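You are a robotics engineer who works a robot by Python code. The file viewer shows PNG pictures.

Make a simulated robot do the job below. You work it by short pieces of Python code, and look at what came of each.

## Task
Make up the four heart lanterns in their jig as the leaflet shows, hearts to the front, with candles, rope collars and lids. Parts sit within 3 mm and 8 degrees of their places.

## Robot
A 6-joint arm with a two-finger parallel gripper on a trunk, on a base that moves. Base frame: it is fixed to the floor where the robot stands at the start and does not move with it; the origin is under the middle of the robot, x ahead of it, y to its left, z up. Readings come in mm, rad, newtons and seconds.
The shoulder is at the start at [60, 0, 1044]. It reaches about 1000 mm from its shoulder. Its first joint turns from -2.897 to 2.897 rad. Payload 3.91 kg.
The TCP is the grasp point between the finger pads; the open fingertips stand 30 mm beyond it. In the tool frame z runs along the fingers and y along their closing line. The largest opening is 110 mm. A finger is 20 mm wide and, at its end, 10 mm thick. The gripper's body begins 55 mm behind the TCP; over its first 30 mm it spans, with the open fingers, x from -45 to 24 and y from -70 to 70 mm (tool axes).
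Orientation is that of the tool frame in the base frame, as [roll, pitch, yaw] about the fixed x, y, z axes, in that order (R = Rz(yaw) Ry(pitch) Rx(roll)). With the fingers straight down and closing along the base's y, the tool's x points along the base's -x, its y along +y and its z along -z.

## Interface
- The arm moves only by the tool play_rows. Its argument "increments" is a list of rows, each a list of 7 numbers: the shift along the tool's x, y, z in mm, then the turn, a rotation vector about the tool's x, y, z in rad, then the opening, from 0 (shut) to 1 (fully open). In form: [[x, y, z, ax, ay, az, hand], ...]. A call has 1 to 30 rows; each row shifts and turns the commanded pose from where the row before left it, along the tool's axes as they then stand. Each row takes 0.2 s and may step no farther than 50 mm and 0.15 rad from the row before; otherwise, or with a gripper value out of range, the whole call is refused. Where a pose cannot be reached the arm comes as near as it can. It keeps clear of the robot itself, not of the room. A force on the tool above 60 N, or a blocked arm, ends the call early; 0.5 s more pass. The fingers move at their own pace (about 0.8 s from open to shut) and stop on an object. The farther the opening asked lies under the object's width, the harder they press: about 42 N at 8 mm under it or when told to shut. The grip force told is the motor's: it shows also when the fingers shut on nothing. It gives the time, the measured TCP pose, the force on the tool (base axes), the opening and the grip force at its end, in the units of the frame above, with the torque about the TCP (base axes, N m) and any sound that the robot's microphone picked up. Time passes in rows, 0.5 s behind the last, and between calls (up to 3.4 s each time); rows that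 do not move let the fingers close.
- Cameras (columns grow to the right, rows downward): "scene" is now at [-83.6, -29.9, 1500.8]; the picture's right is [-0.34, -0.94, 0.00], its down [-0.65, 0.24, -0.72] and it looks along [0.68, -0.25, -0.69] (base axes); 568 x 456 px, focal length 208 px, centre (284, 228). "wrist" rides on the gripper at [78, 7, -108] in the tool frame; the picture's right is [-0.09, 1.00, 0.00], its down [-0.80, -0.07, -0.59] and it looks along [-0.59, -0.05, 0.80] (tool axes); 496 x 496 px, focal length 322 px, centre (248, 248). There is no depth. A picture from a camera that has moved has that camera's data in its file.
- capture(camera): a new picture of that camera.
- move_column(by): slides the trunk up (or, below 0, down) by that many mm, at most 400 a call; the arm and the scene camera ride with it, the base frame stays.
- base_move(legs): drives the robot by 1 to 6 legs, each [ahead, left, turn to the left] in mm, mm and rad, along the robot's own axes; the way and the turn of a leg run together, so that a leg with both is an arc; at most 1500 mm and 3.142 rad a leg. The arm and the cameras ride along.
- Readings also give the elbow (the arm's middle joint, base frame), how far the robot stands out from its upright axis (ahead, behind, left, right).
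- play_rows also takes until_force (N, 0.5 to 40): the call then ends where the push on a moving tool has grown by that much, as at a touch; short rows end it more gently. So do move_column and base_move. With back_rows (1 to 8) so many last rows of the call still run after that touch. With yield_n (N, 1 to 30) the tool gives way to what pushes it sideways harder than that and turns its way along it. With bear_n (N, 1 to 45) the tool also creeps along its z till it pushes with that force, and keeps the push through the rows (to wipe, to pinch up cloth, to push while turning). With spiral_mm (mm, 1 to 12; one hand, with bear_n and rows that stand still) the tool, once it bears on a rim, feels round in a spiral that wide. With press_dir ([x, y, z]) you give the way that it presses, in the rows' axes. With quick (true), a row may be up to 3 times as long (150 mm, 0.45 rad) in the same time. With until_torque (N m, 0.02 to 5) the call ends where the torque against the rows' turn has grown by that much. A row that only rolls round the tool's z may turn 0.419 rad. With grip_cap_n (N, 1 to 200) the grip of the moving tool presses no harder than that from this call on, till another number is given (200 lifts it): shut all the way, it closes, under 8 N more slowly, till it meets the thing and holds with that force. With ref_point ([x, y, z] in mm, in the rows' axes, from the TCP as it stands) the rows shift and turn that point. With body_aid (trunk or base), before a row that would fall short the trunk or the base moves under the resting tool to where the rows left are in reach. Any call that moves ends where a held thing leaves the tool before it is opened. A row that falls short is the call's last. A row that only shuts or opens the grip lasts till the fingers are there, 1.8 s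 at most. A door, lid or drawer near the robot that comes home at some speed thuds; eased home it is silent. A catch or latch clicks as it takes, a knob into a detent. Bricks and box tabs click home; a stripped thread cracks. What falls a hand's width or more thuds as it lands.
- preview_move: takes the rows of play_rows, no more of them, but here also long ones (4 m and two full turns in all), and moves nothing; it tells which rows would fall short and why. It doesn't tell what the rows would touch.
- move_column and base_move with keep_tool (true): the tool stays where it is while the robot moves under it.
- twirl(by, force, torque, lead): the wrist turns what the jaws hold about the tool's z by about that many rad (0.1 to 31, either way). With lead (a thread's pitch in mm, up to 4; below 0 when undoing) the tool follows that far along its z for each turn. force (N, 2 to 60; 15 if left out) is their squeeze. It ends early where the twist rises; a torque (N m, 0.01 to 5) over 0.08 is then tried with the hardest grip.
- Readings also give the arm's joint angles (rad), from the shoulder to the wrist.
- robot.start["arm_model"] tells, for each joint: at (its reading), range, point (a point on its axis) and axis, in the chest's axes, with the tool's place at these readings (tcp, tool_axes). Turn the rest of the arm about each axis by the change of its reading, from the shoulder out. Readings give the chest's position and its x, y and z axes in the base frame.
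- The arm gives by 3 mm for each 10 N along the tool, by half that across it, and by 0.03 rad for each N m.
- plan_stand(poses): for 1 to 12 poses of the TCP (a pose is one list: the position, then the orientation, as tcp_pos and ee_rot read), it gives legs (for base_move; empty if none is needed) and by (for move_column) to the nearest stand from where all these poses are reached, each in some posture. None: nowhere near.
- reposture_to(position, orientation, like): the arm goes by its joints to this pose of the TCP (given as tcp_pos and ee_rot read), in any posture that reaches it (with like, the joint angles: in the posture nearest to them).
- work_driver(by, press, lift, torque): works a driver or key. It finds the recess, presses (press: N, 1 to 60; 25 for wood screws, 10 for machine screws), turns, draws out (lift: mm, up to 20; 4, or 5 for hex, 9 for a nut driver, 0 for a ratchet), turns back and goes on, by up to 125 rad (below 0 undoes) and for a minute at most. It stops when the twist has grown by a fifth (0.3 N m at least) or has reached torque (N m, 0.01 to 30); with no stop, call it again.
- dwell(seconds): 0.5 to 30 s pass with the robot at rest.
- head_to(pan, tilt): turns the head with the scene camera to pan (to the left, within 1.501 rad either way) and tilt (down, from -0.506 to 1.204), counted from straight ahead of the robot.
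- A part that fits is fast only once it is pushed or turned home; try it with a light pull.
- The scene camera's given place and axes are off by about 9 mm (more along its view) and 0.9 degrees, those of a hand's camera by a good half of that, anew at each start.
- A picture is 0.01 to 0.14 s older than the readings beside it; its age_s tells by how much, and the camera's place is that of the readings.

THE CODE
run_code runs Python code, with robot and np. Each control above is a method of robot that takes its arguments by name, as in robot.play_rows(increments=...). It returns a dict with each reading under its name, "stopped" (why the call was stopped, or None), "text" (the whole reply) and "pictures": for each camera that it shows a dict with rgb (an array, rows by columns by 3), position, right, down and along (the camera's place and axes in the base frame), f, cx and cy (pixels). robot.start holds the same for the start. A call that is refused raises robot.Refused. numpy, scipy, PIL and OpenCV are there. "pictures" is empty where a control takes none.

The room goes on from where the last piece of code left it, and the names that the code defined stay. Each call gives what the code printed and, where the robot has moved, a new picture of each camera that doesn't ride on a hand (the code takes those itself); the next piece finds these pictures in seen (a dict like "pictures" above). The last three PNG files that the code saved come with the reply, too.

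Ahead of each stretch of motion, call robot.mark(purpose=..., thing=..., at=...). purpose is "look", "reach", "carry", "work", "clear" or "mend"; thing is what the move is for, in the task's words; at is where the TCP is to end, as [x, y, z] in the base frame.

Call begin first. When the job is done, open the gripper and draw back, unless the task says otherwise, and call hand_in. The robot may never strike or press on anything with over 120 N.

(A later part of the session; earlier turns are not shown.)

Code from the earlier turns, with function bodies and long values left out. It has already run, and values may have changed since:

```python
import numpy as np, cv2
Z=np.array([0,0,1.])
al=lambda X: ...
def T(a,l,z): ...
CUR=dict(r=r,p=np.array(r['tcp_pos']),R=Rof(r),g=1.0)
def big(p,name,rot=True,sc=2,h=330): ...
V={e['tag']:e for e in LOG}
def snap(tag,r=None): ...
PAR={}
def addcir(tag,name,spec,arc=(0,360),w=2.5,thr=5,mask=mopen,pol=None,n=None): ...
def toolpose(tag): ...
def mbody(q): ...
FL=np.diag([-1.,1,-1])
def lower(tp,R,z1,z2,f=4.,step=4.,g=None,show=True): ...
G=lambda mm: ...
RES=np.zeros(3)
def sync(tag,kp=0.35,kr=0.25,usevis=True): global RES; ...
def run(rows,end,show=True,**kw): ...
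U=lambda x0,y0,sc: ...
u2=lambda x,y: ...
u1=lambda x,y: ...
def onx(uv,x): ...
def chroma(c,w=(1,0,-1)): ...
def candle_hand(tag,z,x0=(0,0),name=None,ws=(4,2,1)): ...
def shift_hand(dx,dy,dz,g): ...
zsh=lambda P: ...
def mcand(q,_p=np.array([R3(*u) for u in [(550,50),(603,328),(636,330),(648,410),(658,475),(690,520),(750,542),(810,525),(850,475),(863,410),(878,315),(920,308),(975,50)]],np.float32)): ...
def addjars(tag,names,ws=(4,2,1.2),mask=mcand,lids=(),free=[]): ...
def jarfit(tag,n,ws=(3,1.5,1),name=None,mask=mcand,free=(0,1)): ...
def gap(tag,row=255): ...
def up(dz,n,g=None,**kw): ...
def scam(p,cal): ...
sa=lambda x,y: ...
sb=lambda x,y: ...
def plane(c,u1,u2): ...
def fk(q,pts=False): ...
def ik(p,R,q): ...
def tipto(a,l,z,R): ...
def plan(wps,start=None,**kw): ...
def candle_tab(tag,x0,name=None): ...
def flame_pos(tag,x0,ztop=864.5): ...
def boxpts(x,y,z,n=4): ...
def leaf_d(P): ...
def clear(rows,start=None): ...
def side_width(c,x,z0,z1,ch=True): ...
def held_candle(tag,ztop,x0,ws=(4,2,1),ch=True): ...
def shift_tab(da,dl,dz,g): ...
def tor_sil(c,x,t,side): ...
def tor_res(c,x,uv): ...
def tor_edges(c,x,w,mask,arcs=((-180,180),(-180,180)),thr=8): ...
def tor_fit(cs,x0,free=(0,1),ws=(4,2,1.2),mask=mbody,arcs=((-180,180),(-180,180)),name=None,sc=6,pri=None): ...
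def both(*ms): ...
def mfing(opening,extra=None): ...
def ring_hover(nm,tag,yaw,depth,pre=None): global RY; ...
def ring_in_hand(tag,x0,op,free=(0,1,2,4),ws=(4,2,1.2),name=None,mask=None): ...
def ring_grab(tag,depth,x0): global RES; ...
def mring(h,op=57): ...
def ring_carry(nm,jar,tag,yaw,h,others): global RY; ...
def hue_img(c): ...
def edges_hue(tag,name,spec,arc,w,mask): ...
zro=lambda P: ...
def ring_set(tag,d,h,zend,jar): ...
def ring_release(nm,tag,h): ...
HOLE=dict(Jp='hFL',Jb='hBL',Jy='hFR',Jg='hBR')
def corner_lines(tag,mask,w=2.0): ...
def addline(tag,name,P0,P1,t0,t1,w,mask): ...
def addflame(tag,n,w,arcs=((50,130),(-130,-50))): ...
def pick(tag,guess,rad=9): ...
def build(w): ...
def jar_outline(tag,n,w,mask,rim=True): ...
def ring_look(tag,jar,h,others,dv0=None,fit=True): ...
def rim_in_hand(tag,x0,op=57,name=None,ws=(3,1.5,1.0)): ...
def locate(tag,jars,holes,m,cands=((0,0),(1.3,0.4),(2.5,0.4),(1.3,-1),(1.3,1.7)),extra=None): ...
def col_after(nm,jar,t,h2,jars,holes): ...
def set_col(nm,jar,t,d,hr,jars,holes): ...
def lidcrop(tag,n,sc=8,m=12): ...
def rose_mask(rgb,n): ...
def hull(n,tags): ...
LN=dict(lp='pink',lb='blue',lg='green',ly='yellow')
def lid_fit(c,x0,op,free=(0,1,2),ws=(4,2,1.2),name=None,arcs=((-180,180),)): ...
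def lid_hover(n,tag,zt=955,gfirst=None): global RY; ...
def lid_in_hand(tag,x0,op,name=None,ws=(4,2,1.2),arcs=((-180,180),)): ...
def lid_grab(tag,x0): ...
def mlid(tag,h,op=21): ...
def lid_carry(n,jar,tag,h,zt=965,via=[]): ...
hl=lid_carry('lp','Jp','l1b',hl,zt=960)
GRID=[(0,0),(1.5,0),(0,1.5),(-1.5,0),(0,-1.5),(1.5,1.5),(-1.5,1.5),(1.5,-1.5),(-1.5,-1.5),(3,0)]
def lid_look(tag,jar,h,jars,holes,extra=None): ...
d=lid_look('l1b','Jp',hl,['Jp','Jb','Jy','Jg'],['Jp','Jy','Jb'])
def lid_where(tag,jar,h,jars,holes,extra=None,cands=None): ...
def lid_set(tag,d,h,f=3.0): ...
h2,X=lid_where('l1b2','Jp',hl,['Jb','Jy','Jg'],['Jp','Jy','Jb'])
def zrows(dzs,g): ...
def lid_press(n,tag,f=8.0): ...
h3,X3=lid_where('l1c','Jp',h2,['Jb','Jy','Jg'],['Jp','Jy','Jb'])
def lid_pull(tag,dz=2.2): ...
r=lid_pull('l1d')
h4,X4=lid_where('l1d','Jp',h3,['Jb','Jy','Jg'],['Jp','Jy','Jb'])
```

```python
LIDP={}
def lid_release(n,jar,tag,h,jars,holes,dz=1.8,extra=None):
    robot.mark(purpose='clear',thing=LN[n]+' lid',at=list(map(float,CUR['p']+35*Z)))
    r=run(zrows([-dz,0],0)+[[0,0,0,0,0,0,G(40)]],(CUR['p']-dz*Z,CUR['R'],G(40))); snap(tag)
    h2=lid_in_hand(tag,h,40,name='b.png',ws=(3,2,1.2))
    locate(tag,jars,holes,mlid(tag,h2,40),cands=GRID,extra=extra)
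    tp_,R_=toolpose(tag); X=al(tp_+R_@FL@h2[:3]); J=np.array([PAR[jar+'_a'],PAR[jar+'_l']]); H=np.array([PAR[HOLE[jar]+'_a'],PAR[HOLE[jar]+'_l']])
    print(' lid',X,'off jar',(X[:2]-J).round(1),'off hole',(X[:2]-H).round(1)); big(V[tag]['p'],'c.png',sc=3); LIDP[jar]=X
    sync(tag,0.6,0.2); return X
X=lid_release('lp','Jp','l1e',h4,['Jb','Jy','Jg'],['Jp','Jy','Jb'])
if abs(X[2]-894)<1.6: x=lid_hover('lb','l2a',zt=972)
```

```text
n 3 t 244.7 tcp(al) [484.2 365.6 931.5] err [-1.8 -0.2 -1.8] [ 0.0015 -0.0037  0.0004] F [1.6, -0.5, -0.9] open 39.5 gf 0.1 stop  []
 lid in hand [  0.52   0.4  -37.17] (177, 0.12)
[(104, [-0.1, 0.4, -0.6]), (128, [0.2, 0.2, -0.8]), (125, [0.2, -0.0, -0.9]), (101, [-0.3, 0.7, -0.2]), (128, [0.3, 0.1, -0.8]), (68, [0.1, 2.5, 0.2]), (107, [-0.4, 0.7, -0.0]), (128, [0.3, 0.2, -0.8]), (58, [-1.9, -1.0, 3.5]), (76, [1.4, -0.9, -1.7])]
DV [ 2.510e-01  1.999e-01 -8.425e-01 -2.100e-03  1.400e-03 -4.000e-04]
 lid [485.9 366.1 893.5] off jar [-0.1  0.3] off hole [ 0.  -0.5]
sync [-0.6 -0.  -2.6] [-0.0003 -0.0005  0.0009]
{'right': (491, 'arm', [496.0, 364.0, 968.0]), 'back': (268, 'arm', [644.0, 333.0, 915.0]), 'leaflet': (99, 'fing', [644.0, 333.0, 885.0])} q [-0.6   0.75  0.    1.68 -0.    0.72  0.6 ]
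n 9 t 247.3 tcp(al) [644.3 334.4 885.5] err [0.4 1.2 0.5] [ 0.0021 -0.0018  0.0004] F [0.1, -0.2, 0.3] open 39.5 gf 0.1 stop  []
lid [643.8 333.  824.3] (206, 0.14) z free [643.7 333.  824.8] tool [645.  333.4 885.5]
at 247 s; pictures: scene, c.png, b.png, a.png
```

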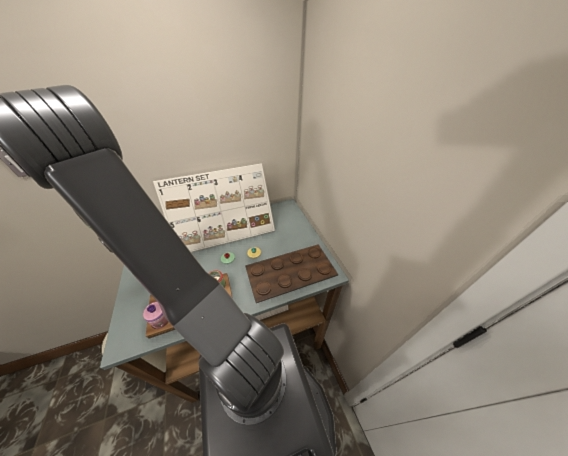

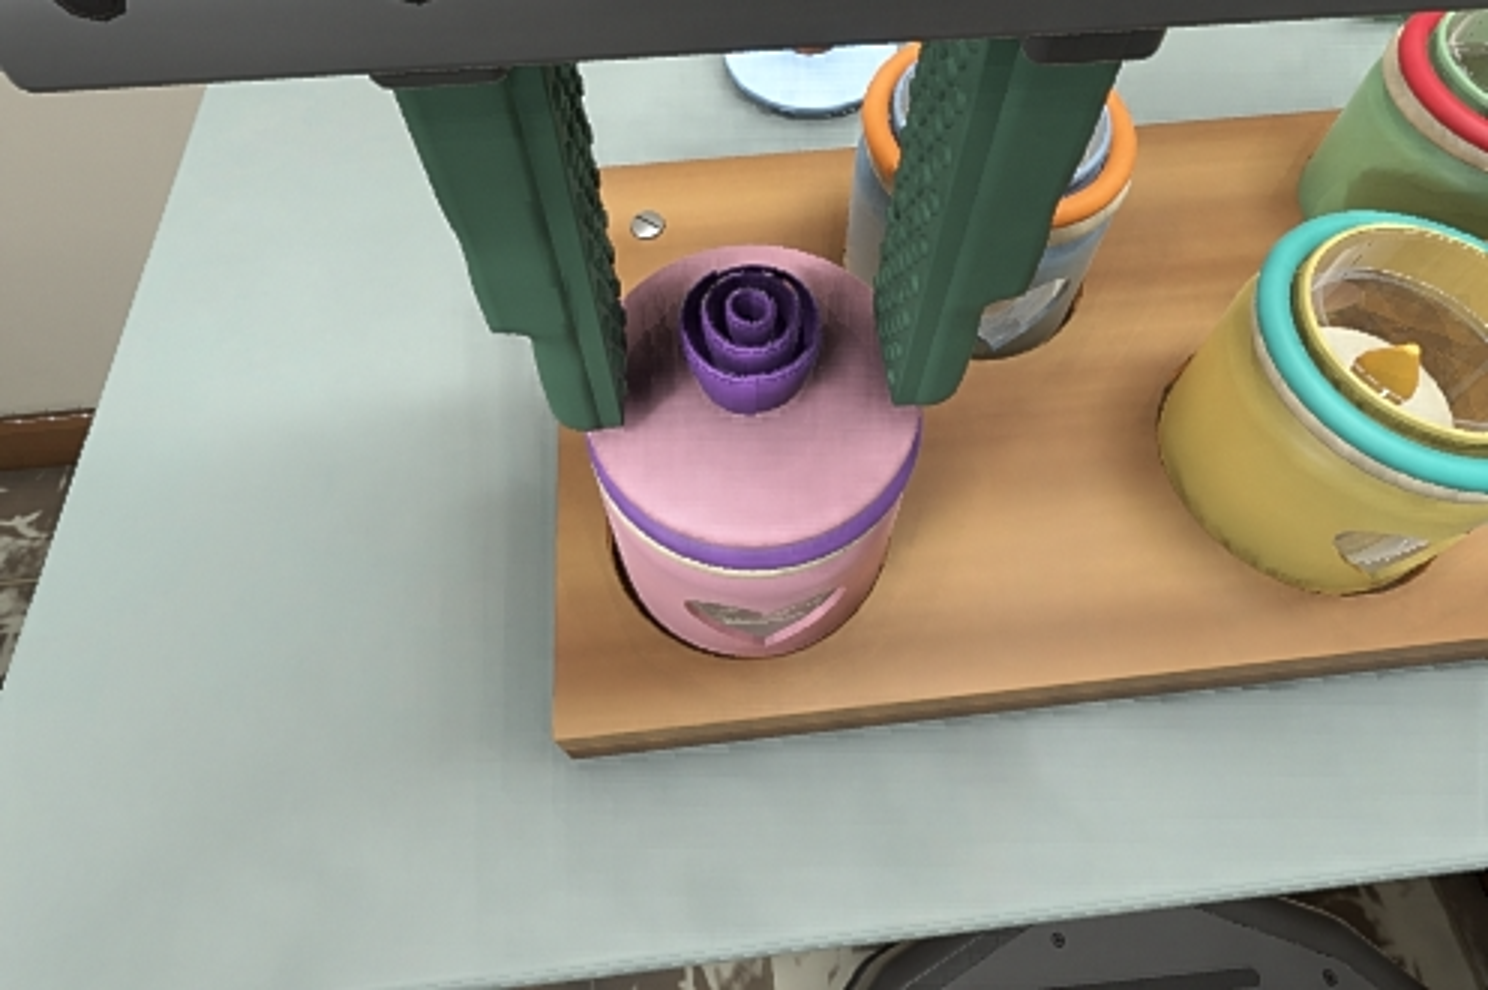

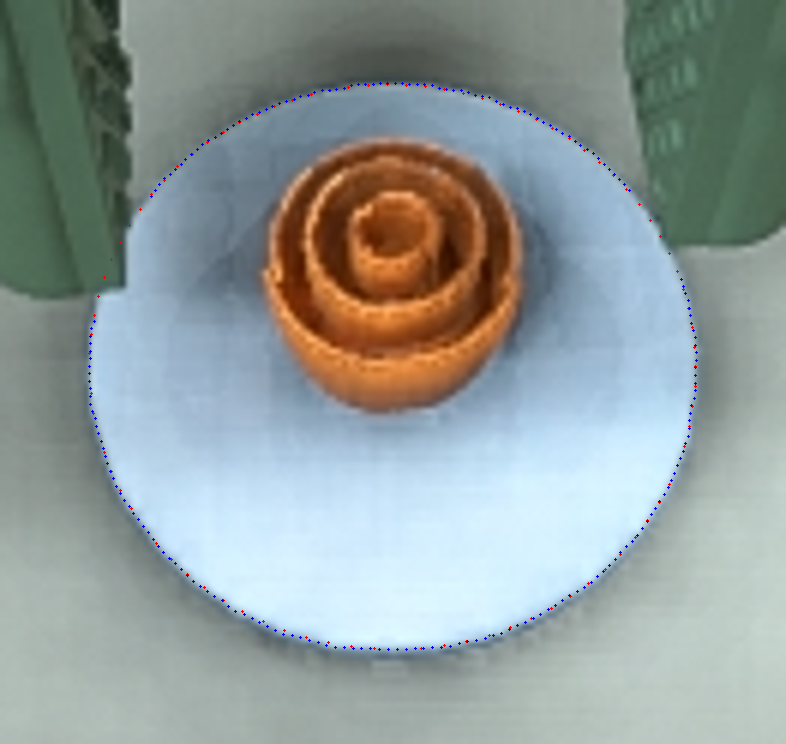

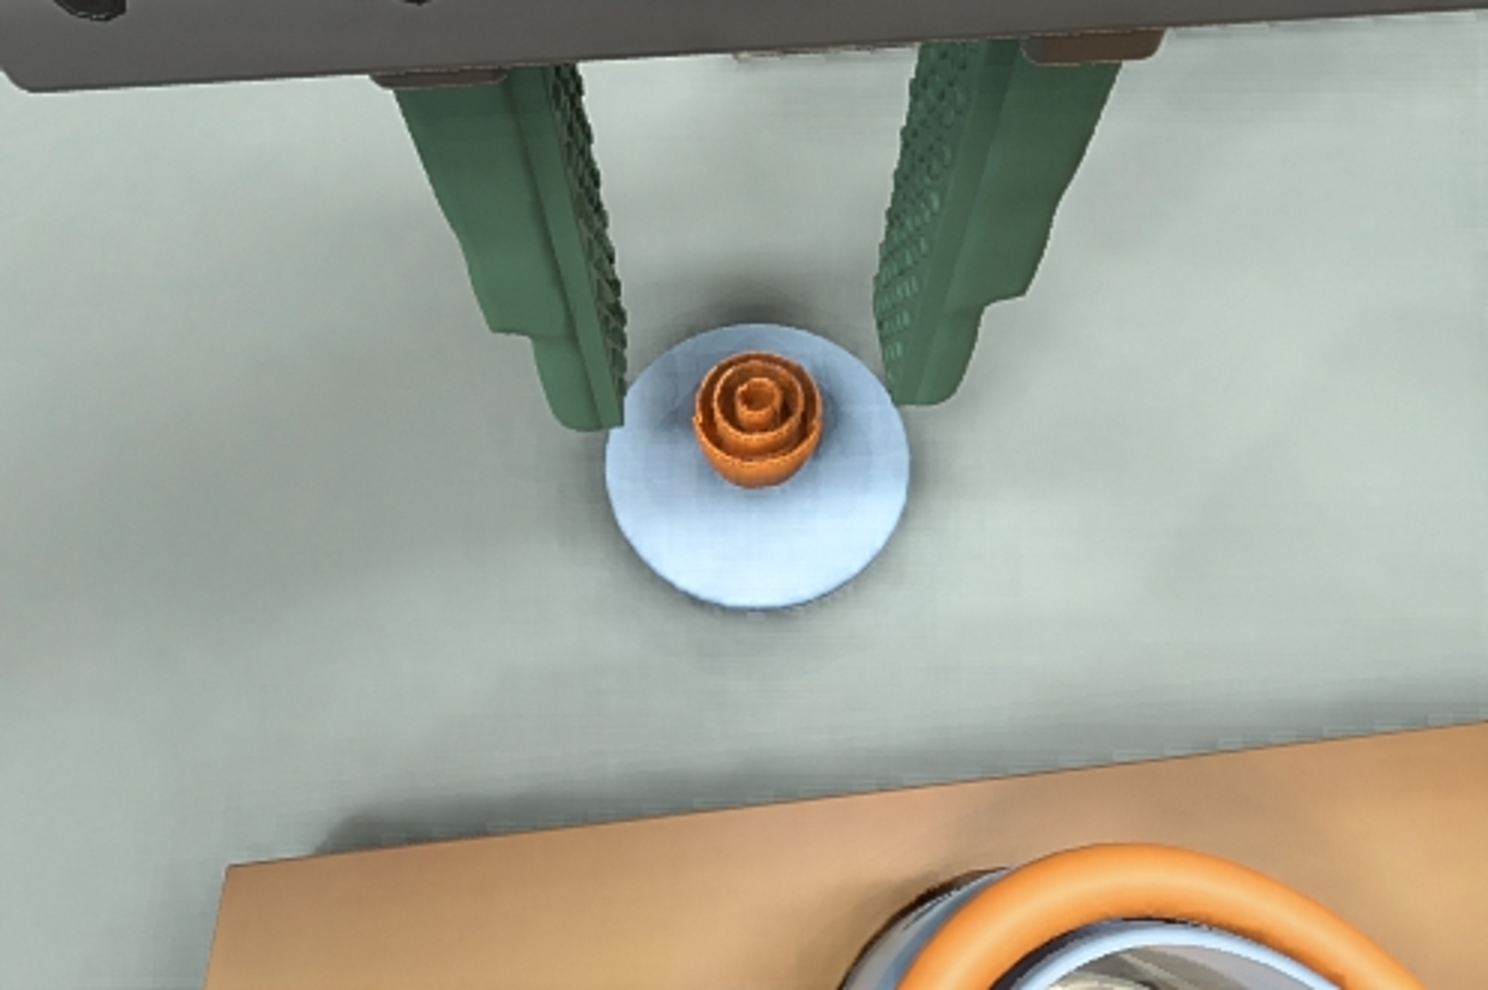

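```python
def lidded(js):
    def ex(tag,w):
        for j in js:
            addcir(tag,'lid'+j,tuple(map(float,LIDP[j]))+(27.5,),arc=(70,290),w=w,mask=mlid(tag,hl,V[tag]['r']['opening']+1))
    return ex
hl=lid_grab('l2a',x)
if CUR['g']==0:
    hl=lid_carry('lb','Jb','l2b',hl,zt=965)
    d=lid_look('l2b','Jb',hl,['Jb','Jy','Jg'],['Jb','Jy','Jg'])
```

```text
lid in hand [ -1.44  -0.53 -60.78] (213, 0.11)
sync [0.7 0.6 0.5] [ 0.0015 -0.0023  0.0011]
n 3 t 248.3 tcp(al) [641.4 333.1 860.1] err [-1.7 -0.2 -1. ] [ 0.0021 -0.0018  0.0004] F [-0.1, -1.1, 0.6] open 39.5 gf 0.1 stop  []
 lid in hand [  1.07   0.   -35.38] (176, 0.12)
n 1 t 250.4 tcp(al) [641.9 333.2 861.9] err [-1.3 -0.1  0.8] [-0.0015 -0.0026 -0.0016] F [-0.4, -1.3, 1.9] open 19.5 gf 12.3 stop  []
 lid in hand [  1.21   0.15 -36.46] (182, 0.12)
sync [-1.2 -1.   0.5] [-0.0026 -0.0024 -0.0006]
{'right': (466, 'arm', [548.0, 309.0, 966.0]), 'back': (269, 'arm', [643.0, 333.0, 878.0]), 'leaflet': (96, 'fing', [643.0, 333.0, 878.0])} q [-0.7   0.44  0.    1.93 -0.    0.77  0.7 ]
n 7 t 252.3 tcp(al) [545.7 308.9 956.8] err [0.3 0.5 0.3] [ 0.0002 -0.0011  0.0014] F [0.3, -0.6, -0.3] open 19.4 gf 12.5 stop  []
 lid in hand [  1.07   0.13 -36.46] (182, 0.18)
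[(134, [0.8, 0.3, 1.7]), (249, [2.0, 1.3, -0.8]), (242, [2.0, 1.3, -0.8]), (77, [-0.9, 0.5, 0.6]), (89, [-0.5, 0.3, 5.1]), (247, [2.0, 1.3, -0.8]), (72, [-0.6, 0.9, -1.2]), (100, [-0.2, 0.3, 4.7]), (74, [-1.1, -0.4, 0.7]), (248, [2.0, 1.3, -0.8])]
DV [ 1.9985e+00  1.2830e+00 -8.3200e-01 -4.9000e-03  2.9000e-03 -5.0000e-04]
{'Jbin': (28, 0.17), 'Jyin': (63, 0.16), 'Jgin': (35, 0.22), 'holeJb': (57, 0.14), 'holeJy': (46, 0.21), 'holeJg': (46, 0.36)}
 lid [547.1 309.2 919.6] jar [546.6 308.6] tilt [-3.5 -4.3] tool [546.2 309.3 956. ] read [545.7 308.9 956.8] cmd [545.4 308.4 956.5]
 shift [-0.45 -0.61]
at 252 s; pictures: scene, b.png, a.png
```

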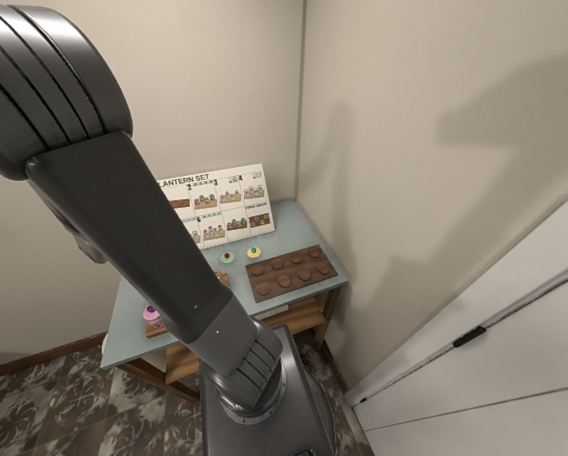

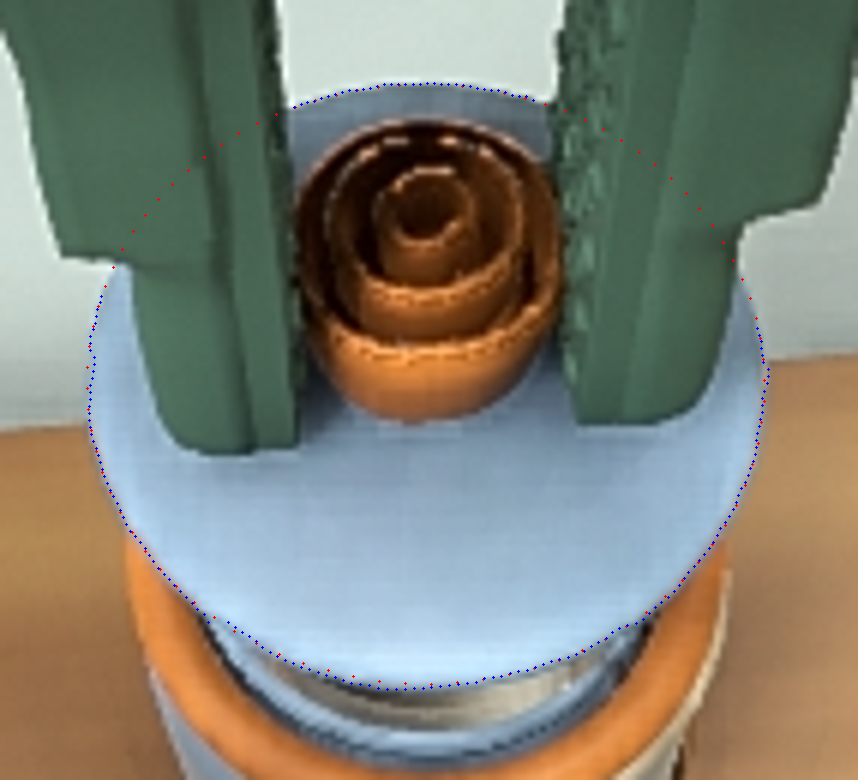

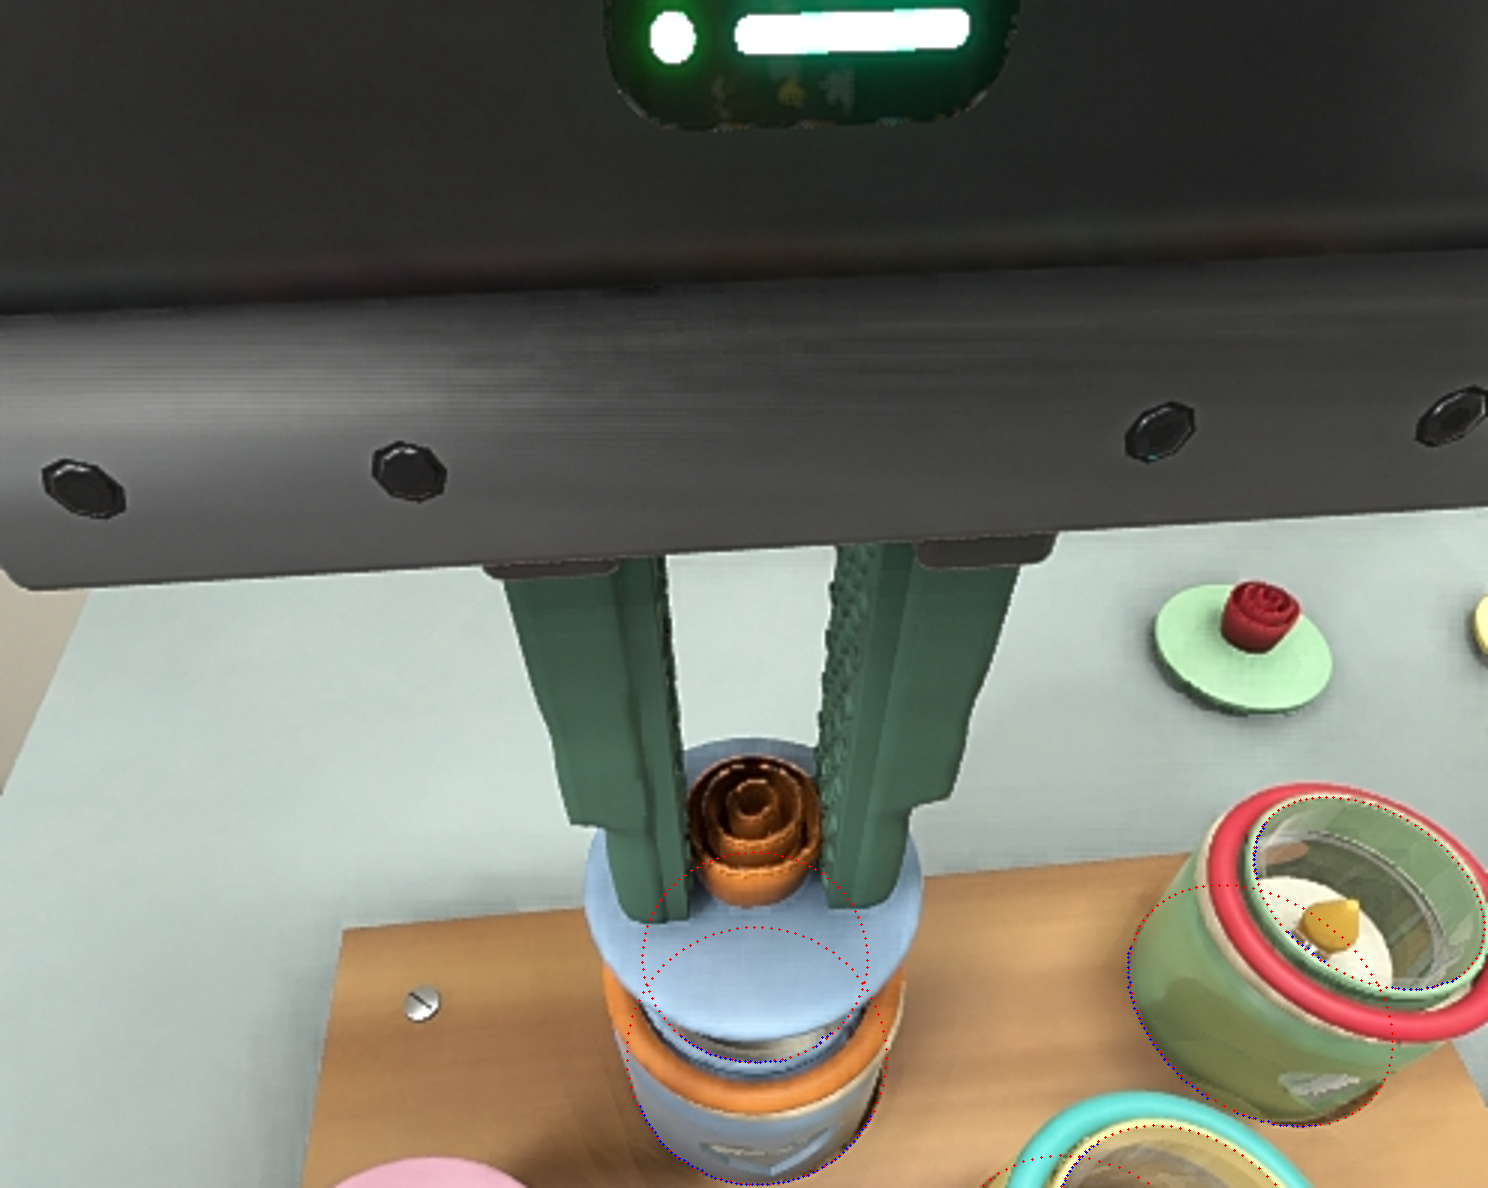

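```python
def lid_fix(n,jar,t,d,h,jars,holes,extra=None):
    r=lid_set(t+'b',d,h); snapd='snap' in r['text']
    h2,X=lid_where(t+'b2',jar,h,jars,holes,extra)
    J=np.array([PAR[jar+'_a'],PAR[jar+'_l']])
    if np.hypot(*(X[:2]-J))>1.5 or (not snapd and X[2]>896): print('NOT PRESSED'); return h2,None
    r=lid_press(n,t+'c'); snapd|='snap' in r['text']
    h2,X=lid_where(t+'c',jar,h2,jars,holes,extra)
    if not snapd: print('NO SNAP'); return h2,None
    r=lid_pull(t+'d'); h2,X=lid_where(t+'d',jar,h2,jars,holes,extra)
    mf=[l for l in r['text'].split('\n') if 'mean force' in l][0]; return h2,eval(mf.split(':')[1])
h4,mf=lid_fix('lb','Jb','l2',d+[0.1,0.1],hl,['Jy','Jg'],['Jb','Jy','Jg']); print(mf)
```

```text
sync [ 0.8  0.8 -0.4] [-0.003   0.0047  0.0002]
n 11 t 254.7 tcp(al) [544.3 307.7 931. ] err [-1.3 -0.8  9.5] [ 0.0002 -0.0011  0.0014] F [-0.2, 0.9, -1.6] open 19.5 gf 11.9 stop stopped in row 10: the force on the tool changed by as much as was asked; the commanded po ['heard: snap']
 lid in hand [  1.1    0.07 -36.47] (183, 0.11)
[(196, [0.8, 0.5, -1.3]), (219, [0.8, 0.4, -1.3]), (192, [0.8, 0.5, -1.3]), (132, [-1.2, -0.6, 1.6]), (227, [0.8, 0.4, -1.3]), (146, [0.7, 0.4, -0.4]), (101, [-0.3, 1.9, 0.2]), (85, [2.6, -2.1, -3.3]), (84, [-1.2, -0.9, 1.2]), (45, [2.8, 0.6, 1.5])]
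DV [ 7.8130e-01  4.4170e-01 -1.3256e+00 -6.4000e-03  2.7000e-03  2.0000e-04]
 lid [546.2 308.5 893.5] off [-0.4 -0.1] z by reading 894.5
n 6 t 256.0 tcp(al) [544.3 307.6 931. ] err [-1.3 -0.9  7.2] [ 0.0021 -0.0018  0.0014] F [0.3, 0.8, 1.7] open 19.5 gf 12.3 stop stopped in row 4: the force on the tool changed by as much as was asked; the commanded pos []
['contact_force: [0.3, 0.8, 1.7]', 'gripper_force: 12.3', "stopped in row 4: the force on the tool changed by as much as was asked; the commanded pose now lies on the row's line, as far along as the tool got"]
 lid in hand [  1.07   0.06 -36.43] (182, 0.12)
[(205, [0.8, 0.5, -1.2]), (223, [0.8, 0.5, -1.3]), (180, [0.8, 0.5, -1.1]), (128, [-1.3, -0.5, 1.6]), (228, [0.8, 0.5, -1.3]), (138, [0.8, 0.5, -0.1]), (97, [-0.0, 1.7, -0.0]), (84, [2.5, -2.0, -3.2]), (83, [-1.2, -0.8, 1.2]), (52, [2.6, 0.6, 1.6])]
DV [ 7.954e-01  4.786e-01 -1.316e+00 -6.500e-03  2.600e-03  2.000e-04]
 lid [546.3 308.4 893.4] off [-0.3 -0.2] z by reading 894.6
n 5 t 257.1 tcp(al) [544.7 307.6 932.3] err [-0.9 -0.8 -0.9] [ 0.0002 -0.0011  0.0014] F [-1.0, -0.6, -2.0] open 19.5 gf 12.4 stop  []
['mean force: [-0.01, -0.52, -1.52]']
 lid in hand [ 1.070e+00  3.000e-02 -3.637e+01] (181, 0.14)
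[(206, [0.2, 0.3, -0.9]), (214, [0.2, 0.3, -1.0]), (154, [0.2, 0.3, -0.3]), (198, [0.2, 0.3, -0.9]), (226, [0.2, 0.3, -1.0]), (157, [0.2, 0.3, -0.3]), (99, [-0.8, 1.7, 0.5]), (229, [0.2, 0.3, -1.0]), (77, [-1.6, -1.4, 1.8]), (41, [2.8, 0.5, 1.7])]
DV [ 1.7730e-01  3.3230e-01 -1.0033e+00 -6.4000e-03  2.8000e-03 -7.0000e-04]
 lid [545.9 308.6 895. ] off [-0.7  0. ] z by reading 895.9
[-0.01, -0.52, -1.52]
at 257 s; pictures: scene, b.png, a.png
```

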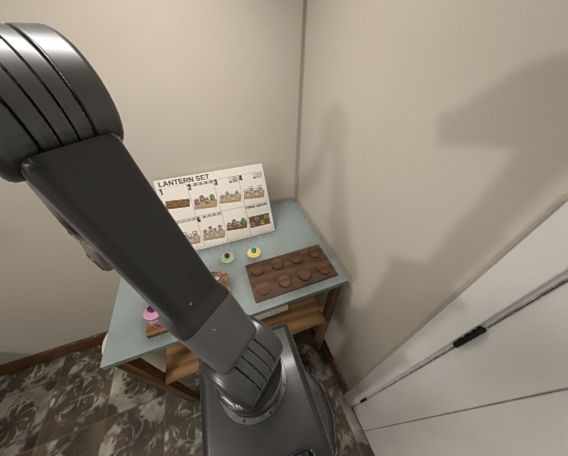

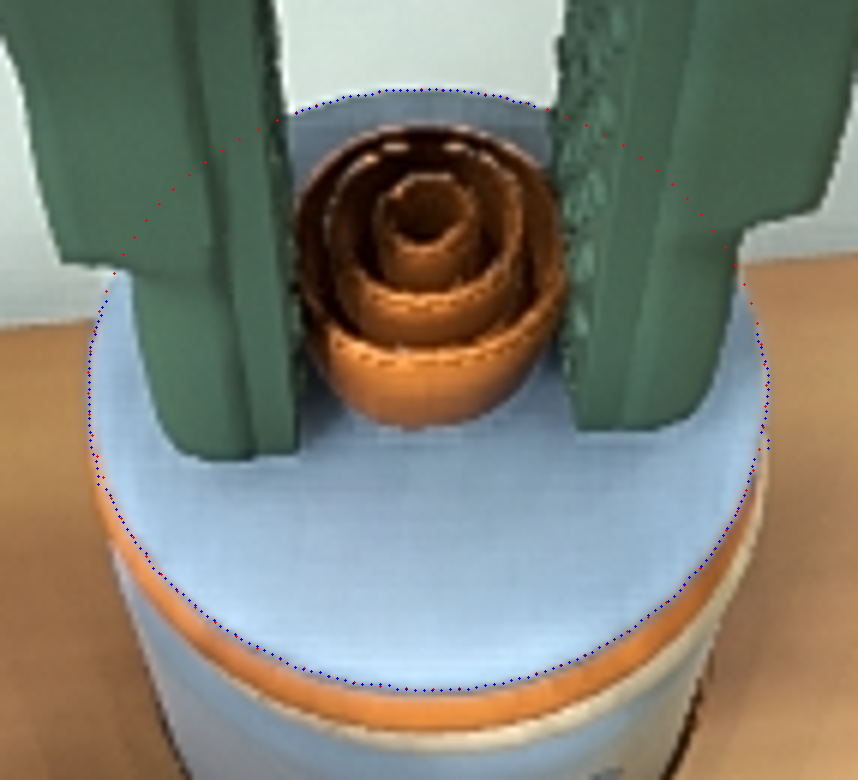

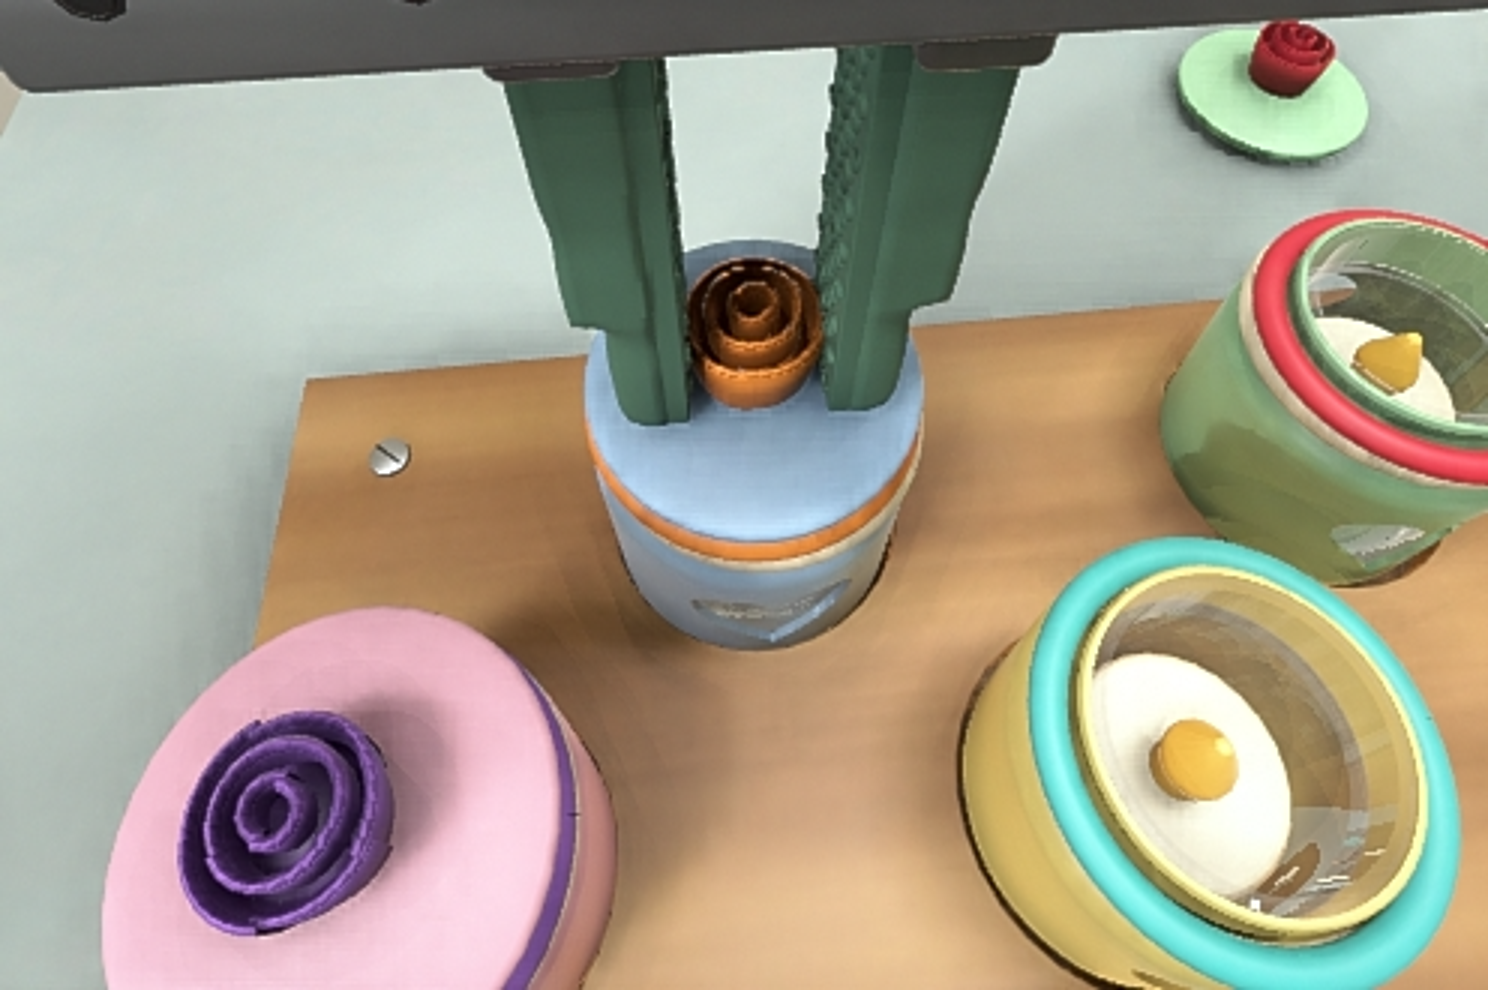

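```python
X=lid_release('lb','Jb','l2e',h4,['Jy','Jg'],['Jb','Jy','Jg'])
if abs(X[2]-894)<1.6: x=lid_hover('lg','l3a',zt=970)
```

```text
n 3 t 258.2 tcp(al) [543.6 307.4 930.6] err [-2.  -1.  -0.8] [ 0.0002 -0.0011  0.0014] F [-0.9, -0.3, 0.3] open 39.7 gf 0.1 stop  []
 lid in hand [  1.67   0.   -36.  ] (173, 0.08)
[(218, [1.4, 1.0, -1.6]), (237, [1.5, 1.0, -1.7]), (198, [1.5, 1.0, -1.5]), (93, [-0.5, -0.1, 0.8]), (95, [-0.6, 0.1, 5.0]), (214, [1.5, 1.0, -1.6]), (88, [-0.5, 1.3, -1.8]), (84, [0.3, -0.7, 3.6]), (60, [-0.9, -1.1, -0.5]), (86, [3.3, -1.4, -3.9])]
DV [ 1.4958e+00  1.0334e+00 -1.6582e+00 -4.9000e-03  3.3000e-03  6.0000e-04]
 lid [545.8 308.4 893.5] off jar [-0.8 -0.2] off hole [-1.1  0.7]
sync [-1.3  0.2 -1.9] [-0.0037  0.0054  0.0009]
{'right': (339, 'body', [672.0, 136.0, 885.0]), 'back': (235, 'arm', [672.0, 136.0, 885.0]), 'leaflet': (75, 'fing', [672.0, 136.0, 885.0])} q [-0.17  0.72  0.    1.74 -0.    0.69  0.17]
n 10 t 260.6 tcp(al) [671.4 136.5 887.2] err [-0.8 -0.   2.2] [ 0.004  -0.0024  0.0004] F [0.2, -0.1, -0.4] open 39.7 gf 0.0 stop  []
lid [671.7 136.2 824.3] (207, 0.3) z free [671.3 136.2 825.5] tool [671.6 135.2 887.4]
at 261 s; pictures: scene, c.png, b.png, a.png
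```

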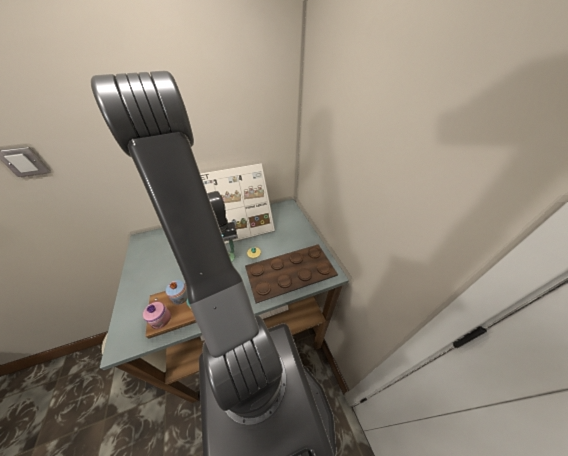

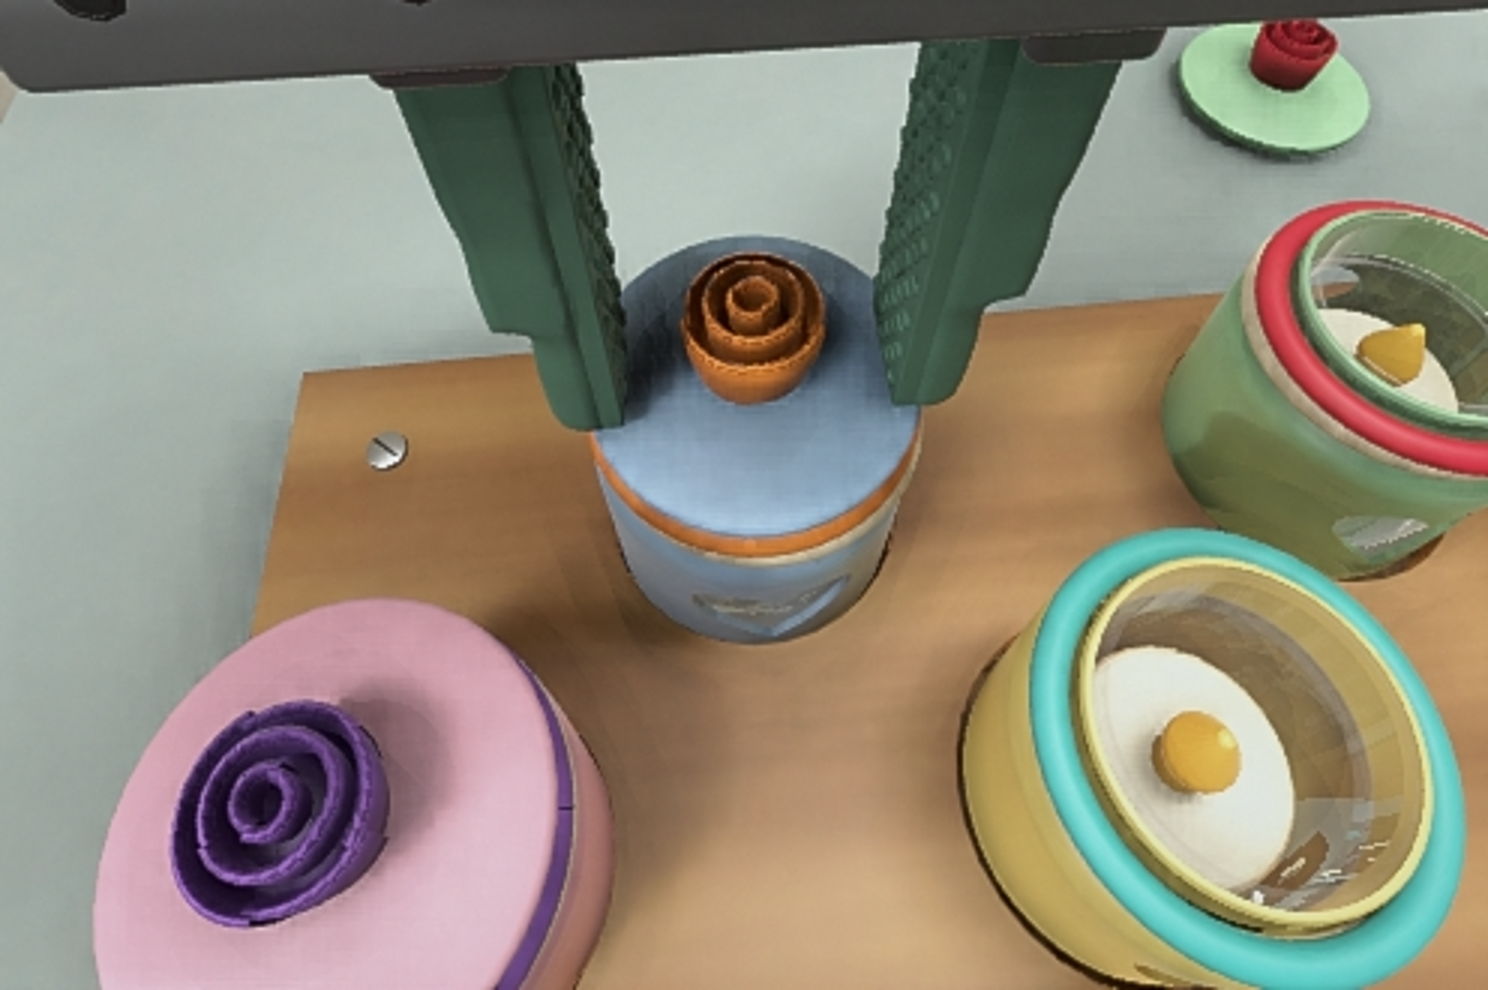

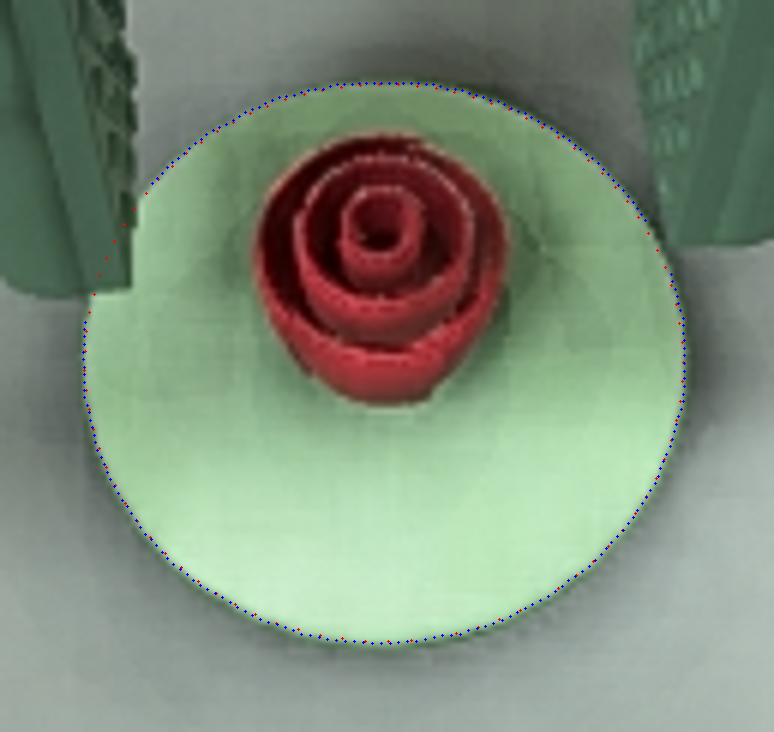

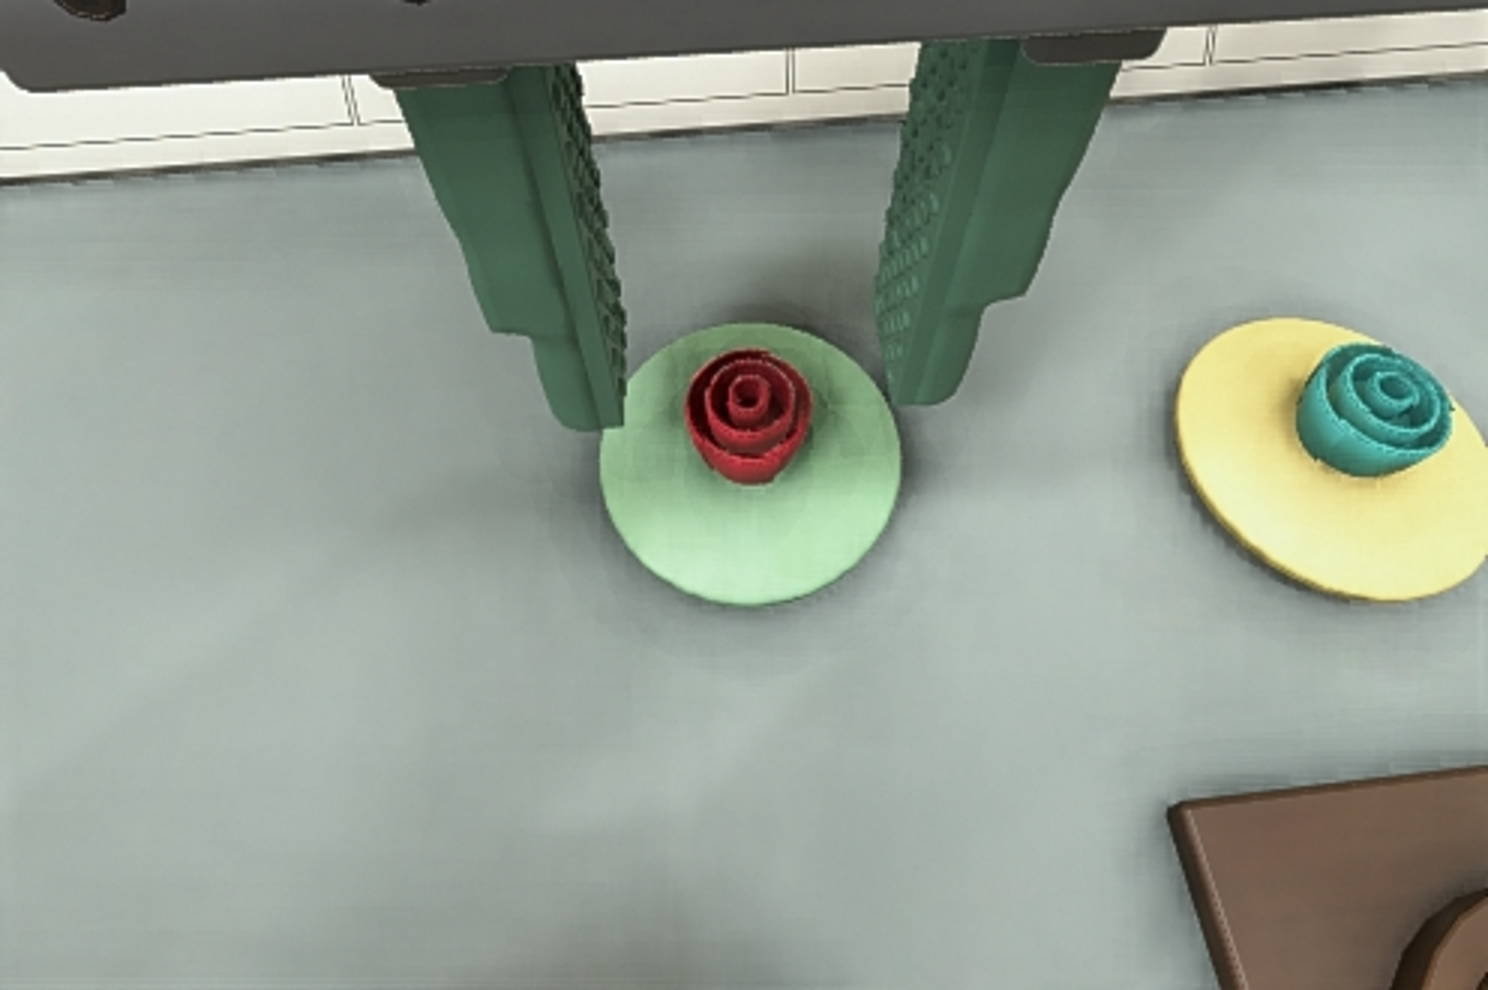

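```python
hl=lid_grab('l3a',x)
if CUR['g']==0:
    hl=lid_carry('lg','Jg','l3b',hl,zt=963)
    d=lid_look('l3b','Jg',hl,['Jg','Jy'],['Jb','Jy','Jg'],extra=lidded(['Jb']))
```

```text
lid in hand [ -0.36   0.69 -61.92] (217, 0.14)
sync [-0.7 -0.6  2.3] [ 0.0039 -0.002  -0.0002]
n 3 t 261.6 tcp(al) [671.5 134.9 858.6] err [ 0.2 -2.1 -2.6] [ 0.004  -0.0024  0.0004] F [0.1, -1.1, -0.1] open 39.7 gf 0.1 stop  []
 lid in hand [ -0.64   0.21 -34.21] (179, 0.2)
n 1 t 263.8 tcp(al) [671.2 137.6 861.6] err [-0.1  0.6  0.4] [ 0.0037 -0.0002  0.0004] F [0.4, 1.0, 5.0] open 19.8 gf 12.2 stop  []
 lid in hand [  0.14   0.05 -36.01] (187, 0.18)
sync [-0.6 -0.3  0.3] [0.0026 0.0009 0.0002]
{'right': (339, 'body', [671.0, 137.0, 904.0]), 'back': (236, 'arm', [671.0, 137.0, 877.0]), 'leaflet': (72, 'fing', [671.0, 137.0, 877.0])} q [-0.39  0.38  0.    2.03 -0.    0.73  0.39]
n 8 t 265.8 tcp(al) [549.3 188.2 955.4] err [-0.8 -0.2 -0.6] [ 0.0044  0.0017 -0.0006] F [0.3, -0.7, -1.4] open 19.7 gf 11.9 stop  []
 lid in hand [ -0.11   0.07 -35.9 ] (185, 0.26)
[(203, [0.8, 1.5, -0.6]), (202, [0.8, 1.5, -0.6]), (204, [0.8, 1.5, -0.6]), (204, [0.8, 1.5, -0.5]), (186, [0.2, 0.2, -0.8]), (204, [0.8, 1.5, -0.6]), (204, [0.8, 1.5, -0.6]), (135, [0.6, 0.1, -0.9]), (129, [-0.1, 0.3, 0.2]), (57, [2.6, -0.6, 1.2])]
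DV [ 0.7626  1.5189 -0.5543 -0.0061  0.0021  0.    ]
{'Jgin': (22, 0.07), 'Jyin': (45, 0.21), 'holeJb': (48, 0.14), 'holeJy': (34, 0.58), 'holeJg': (40, 0.14), 'lidJb': (43, 0.1)}
 lid [549.9 188.1 918.8] jar [550.3 188.5] tilt [-4.1 -5.6] tool [550.1 188.2 954.7] read [549.3 188.2 955.4] cmd [550.2 188.4 956. ]
 shift [0.39 0.36]
at 266 s; pictures: scene, b.png, a.png
```

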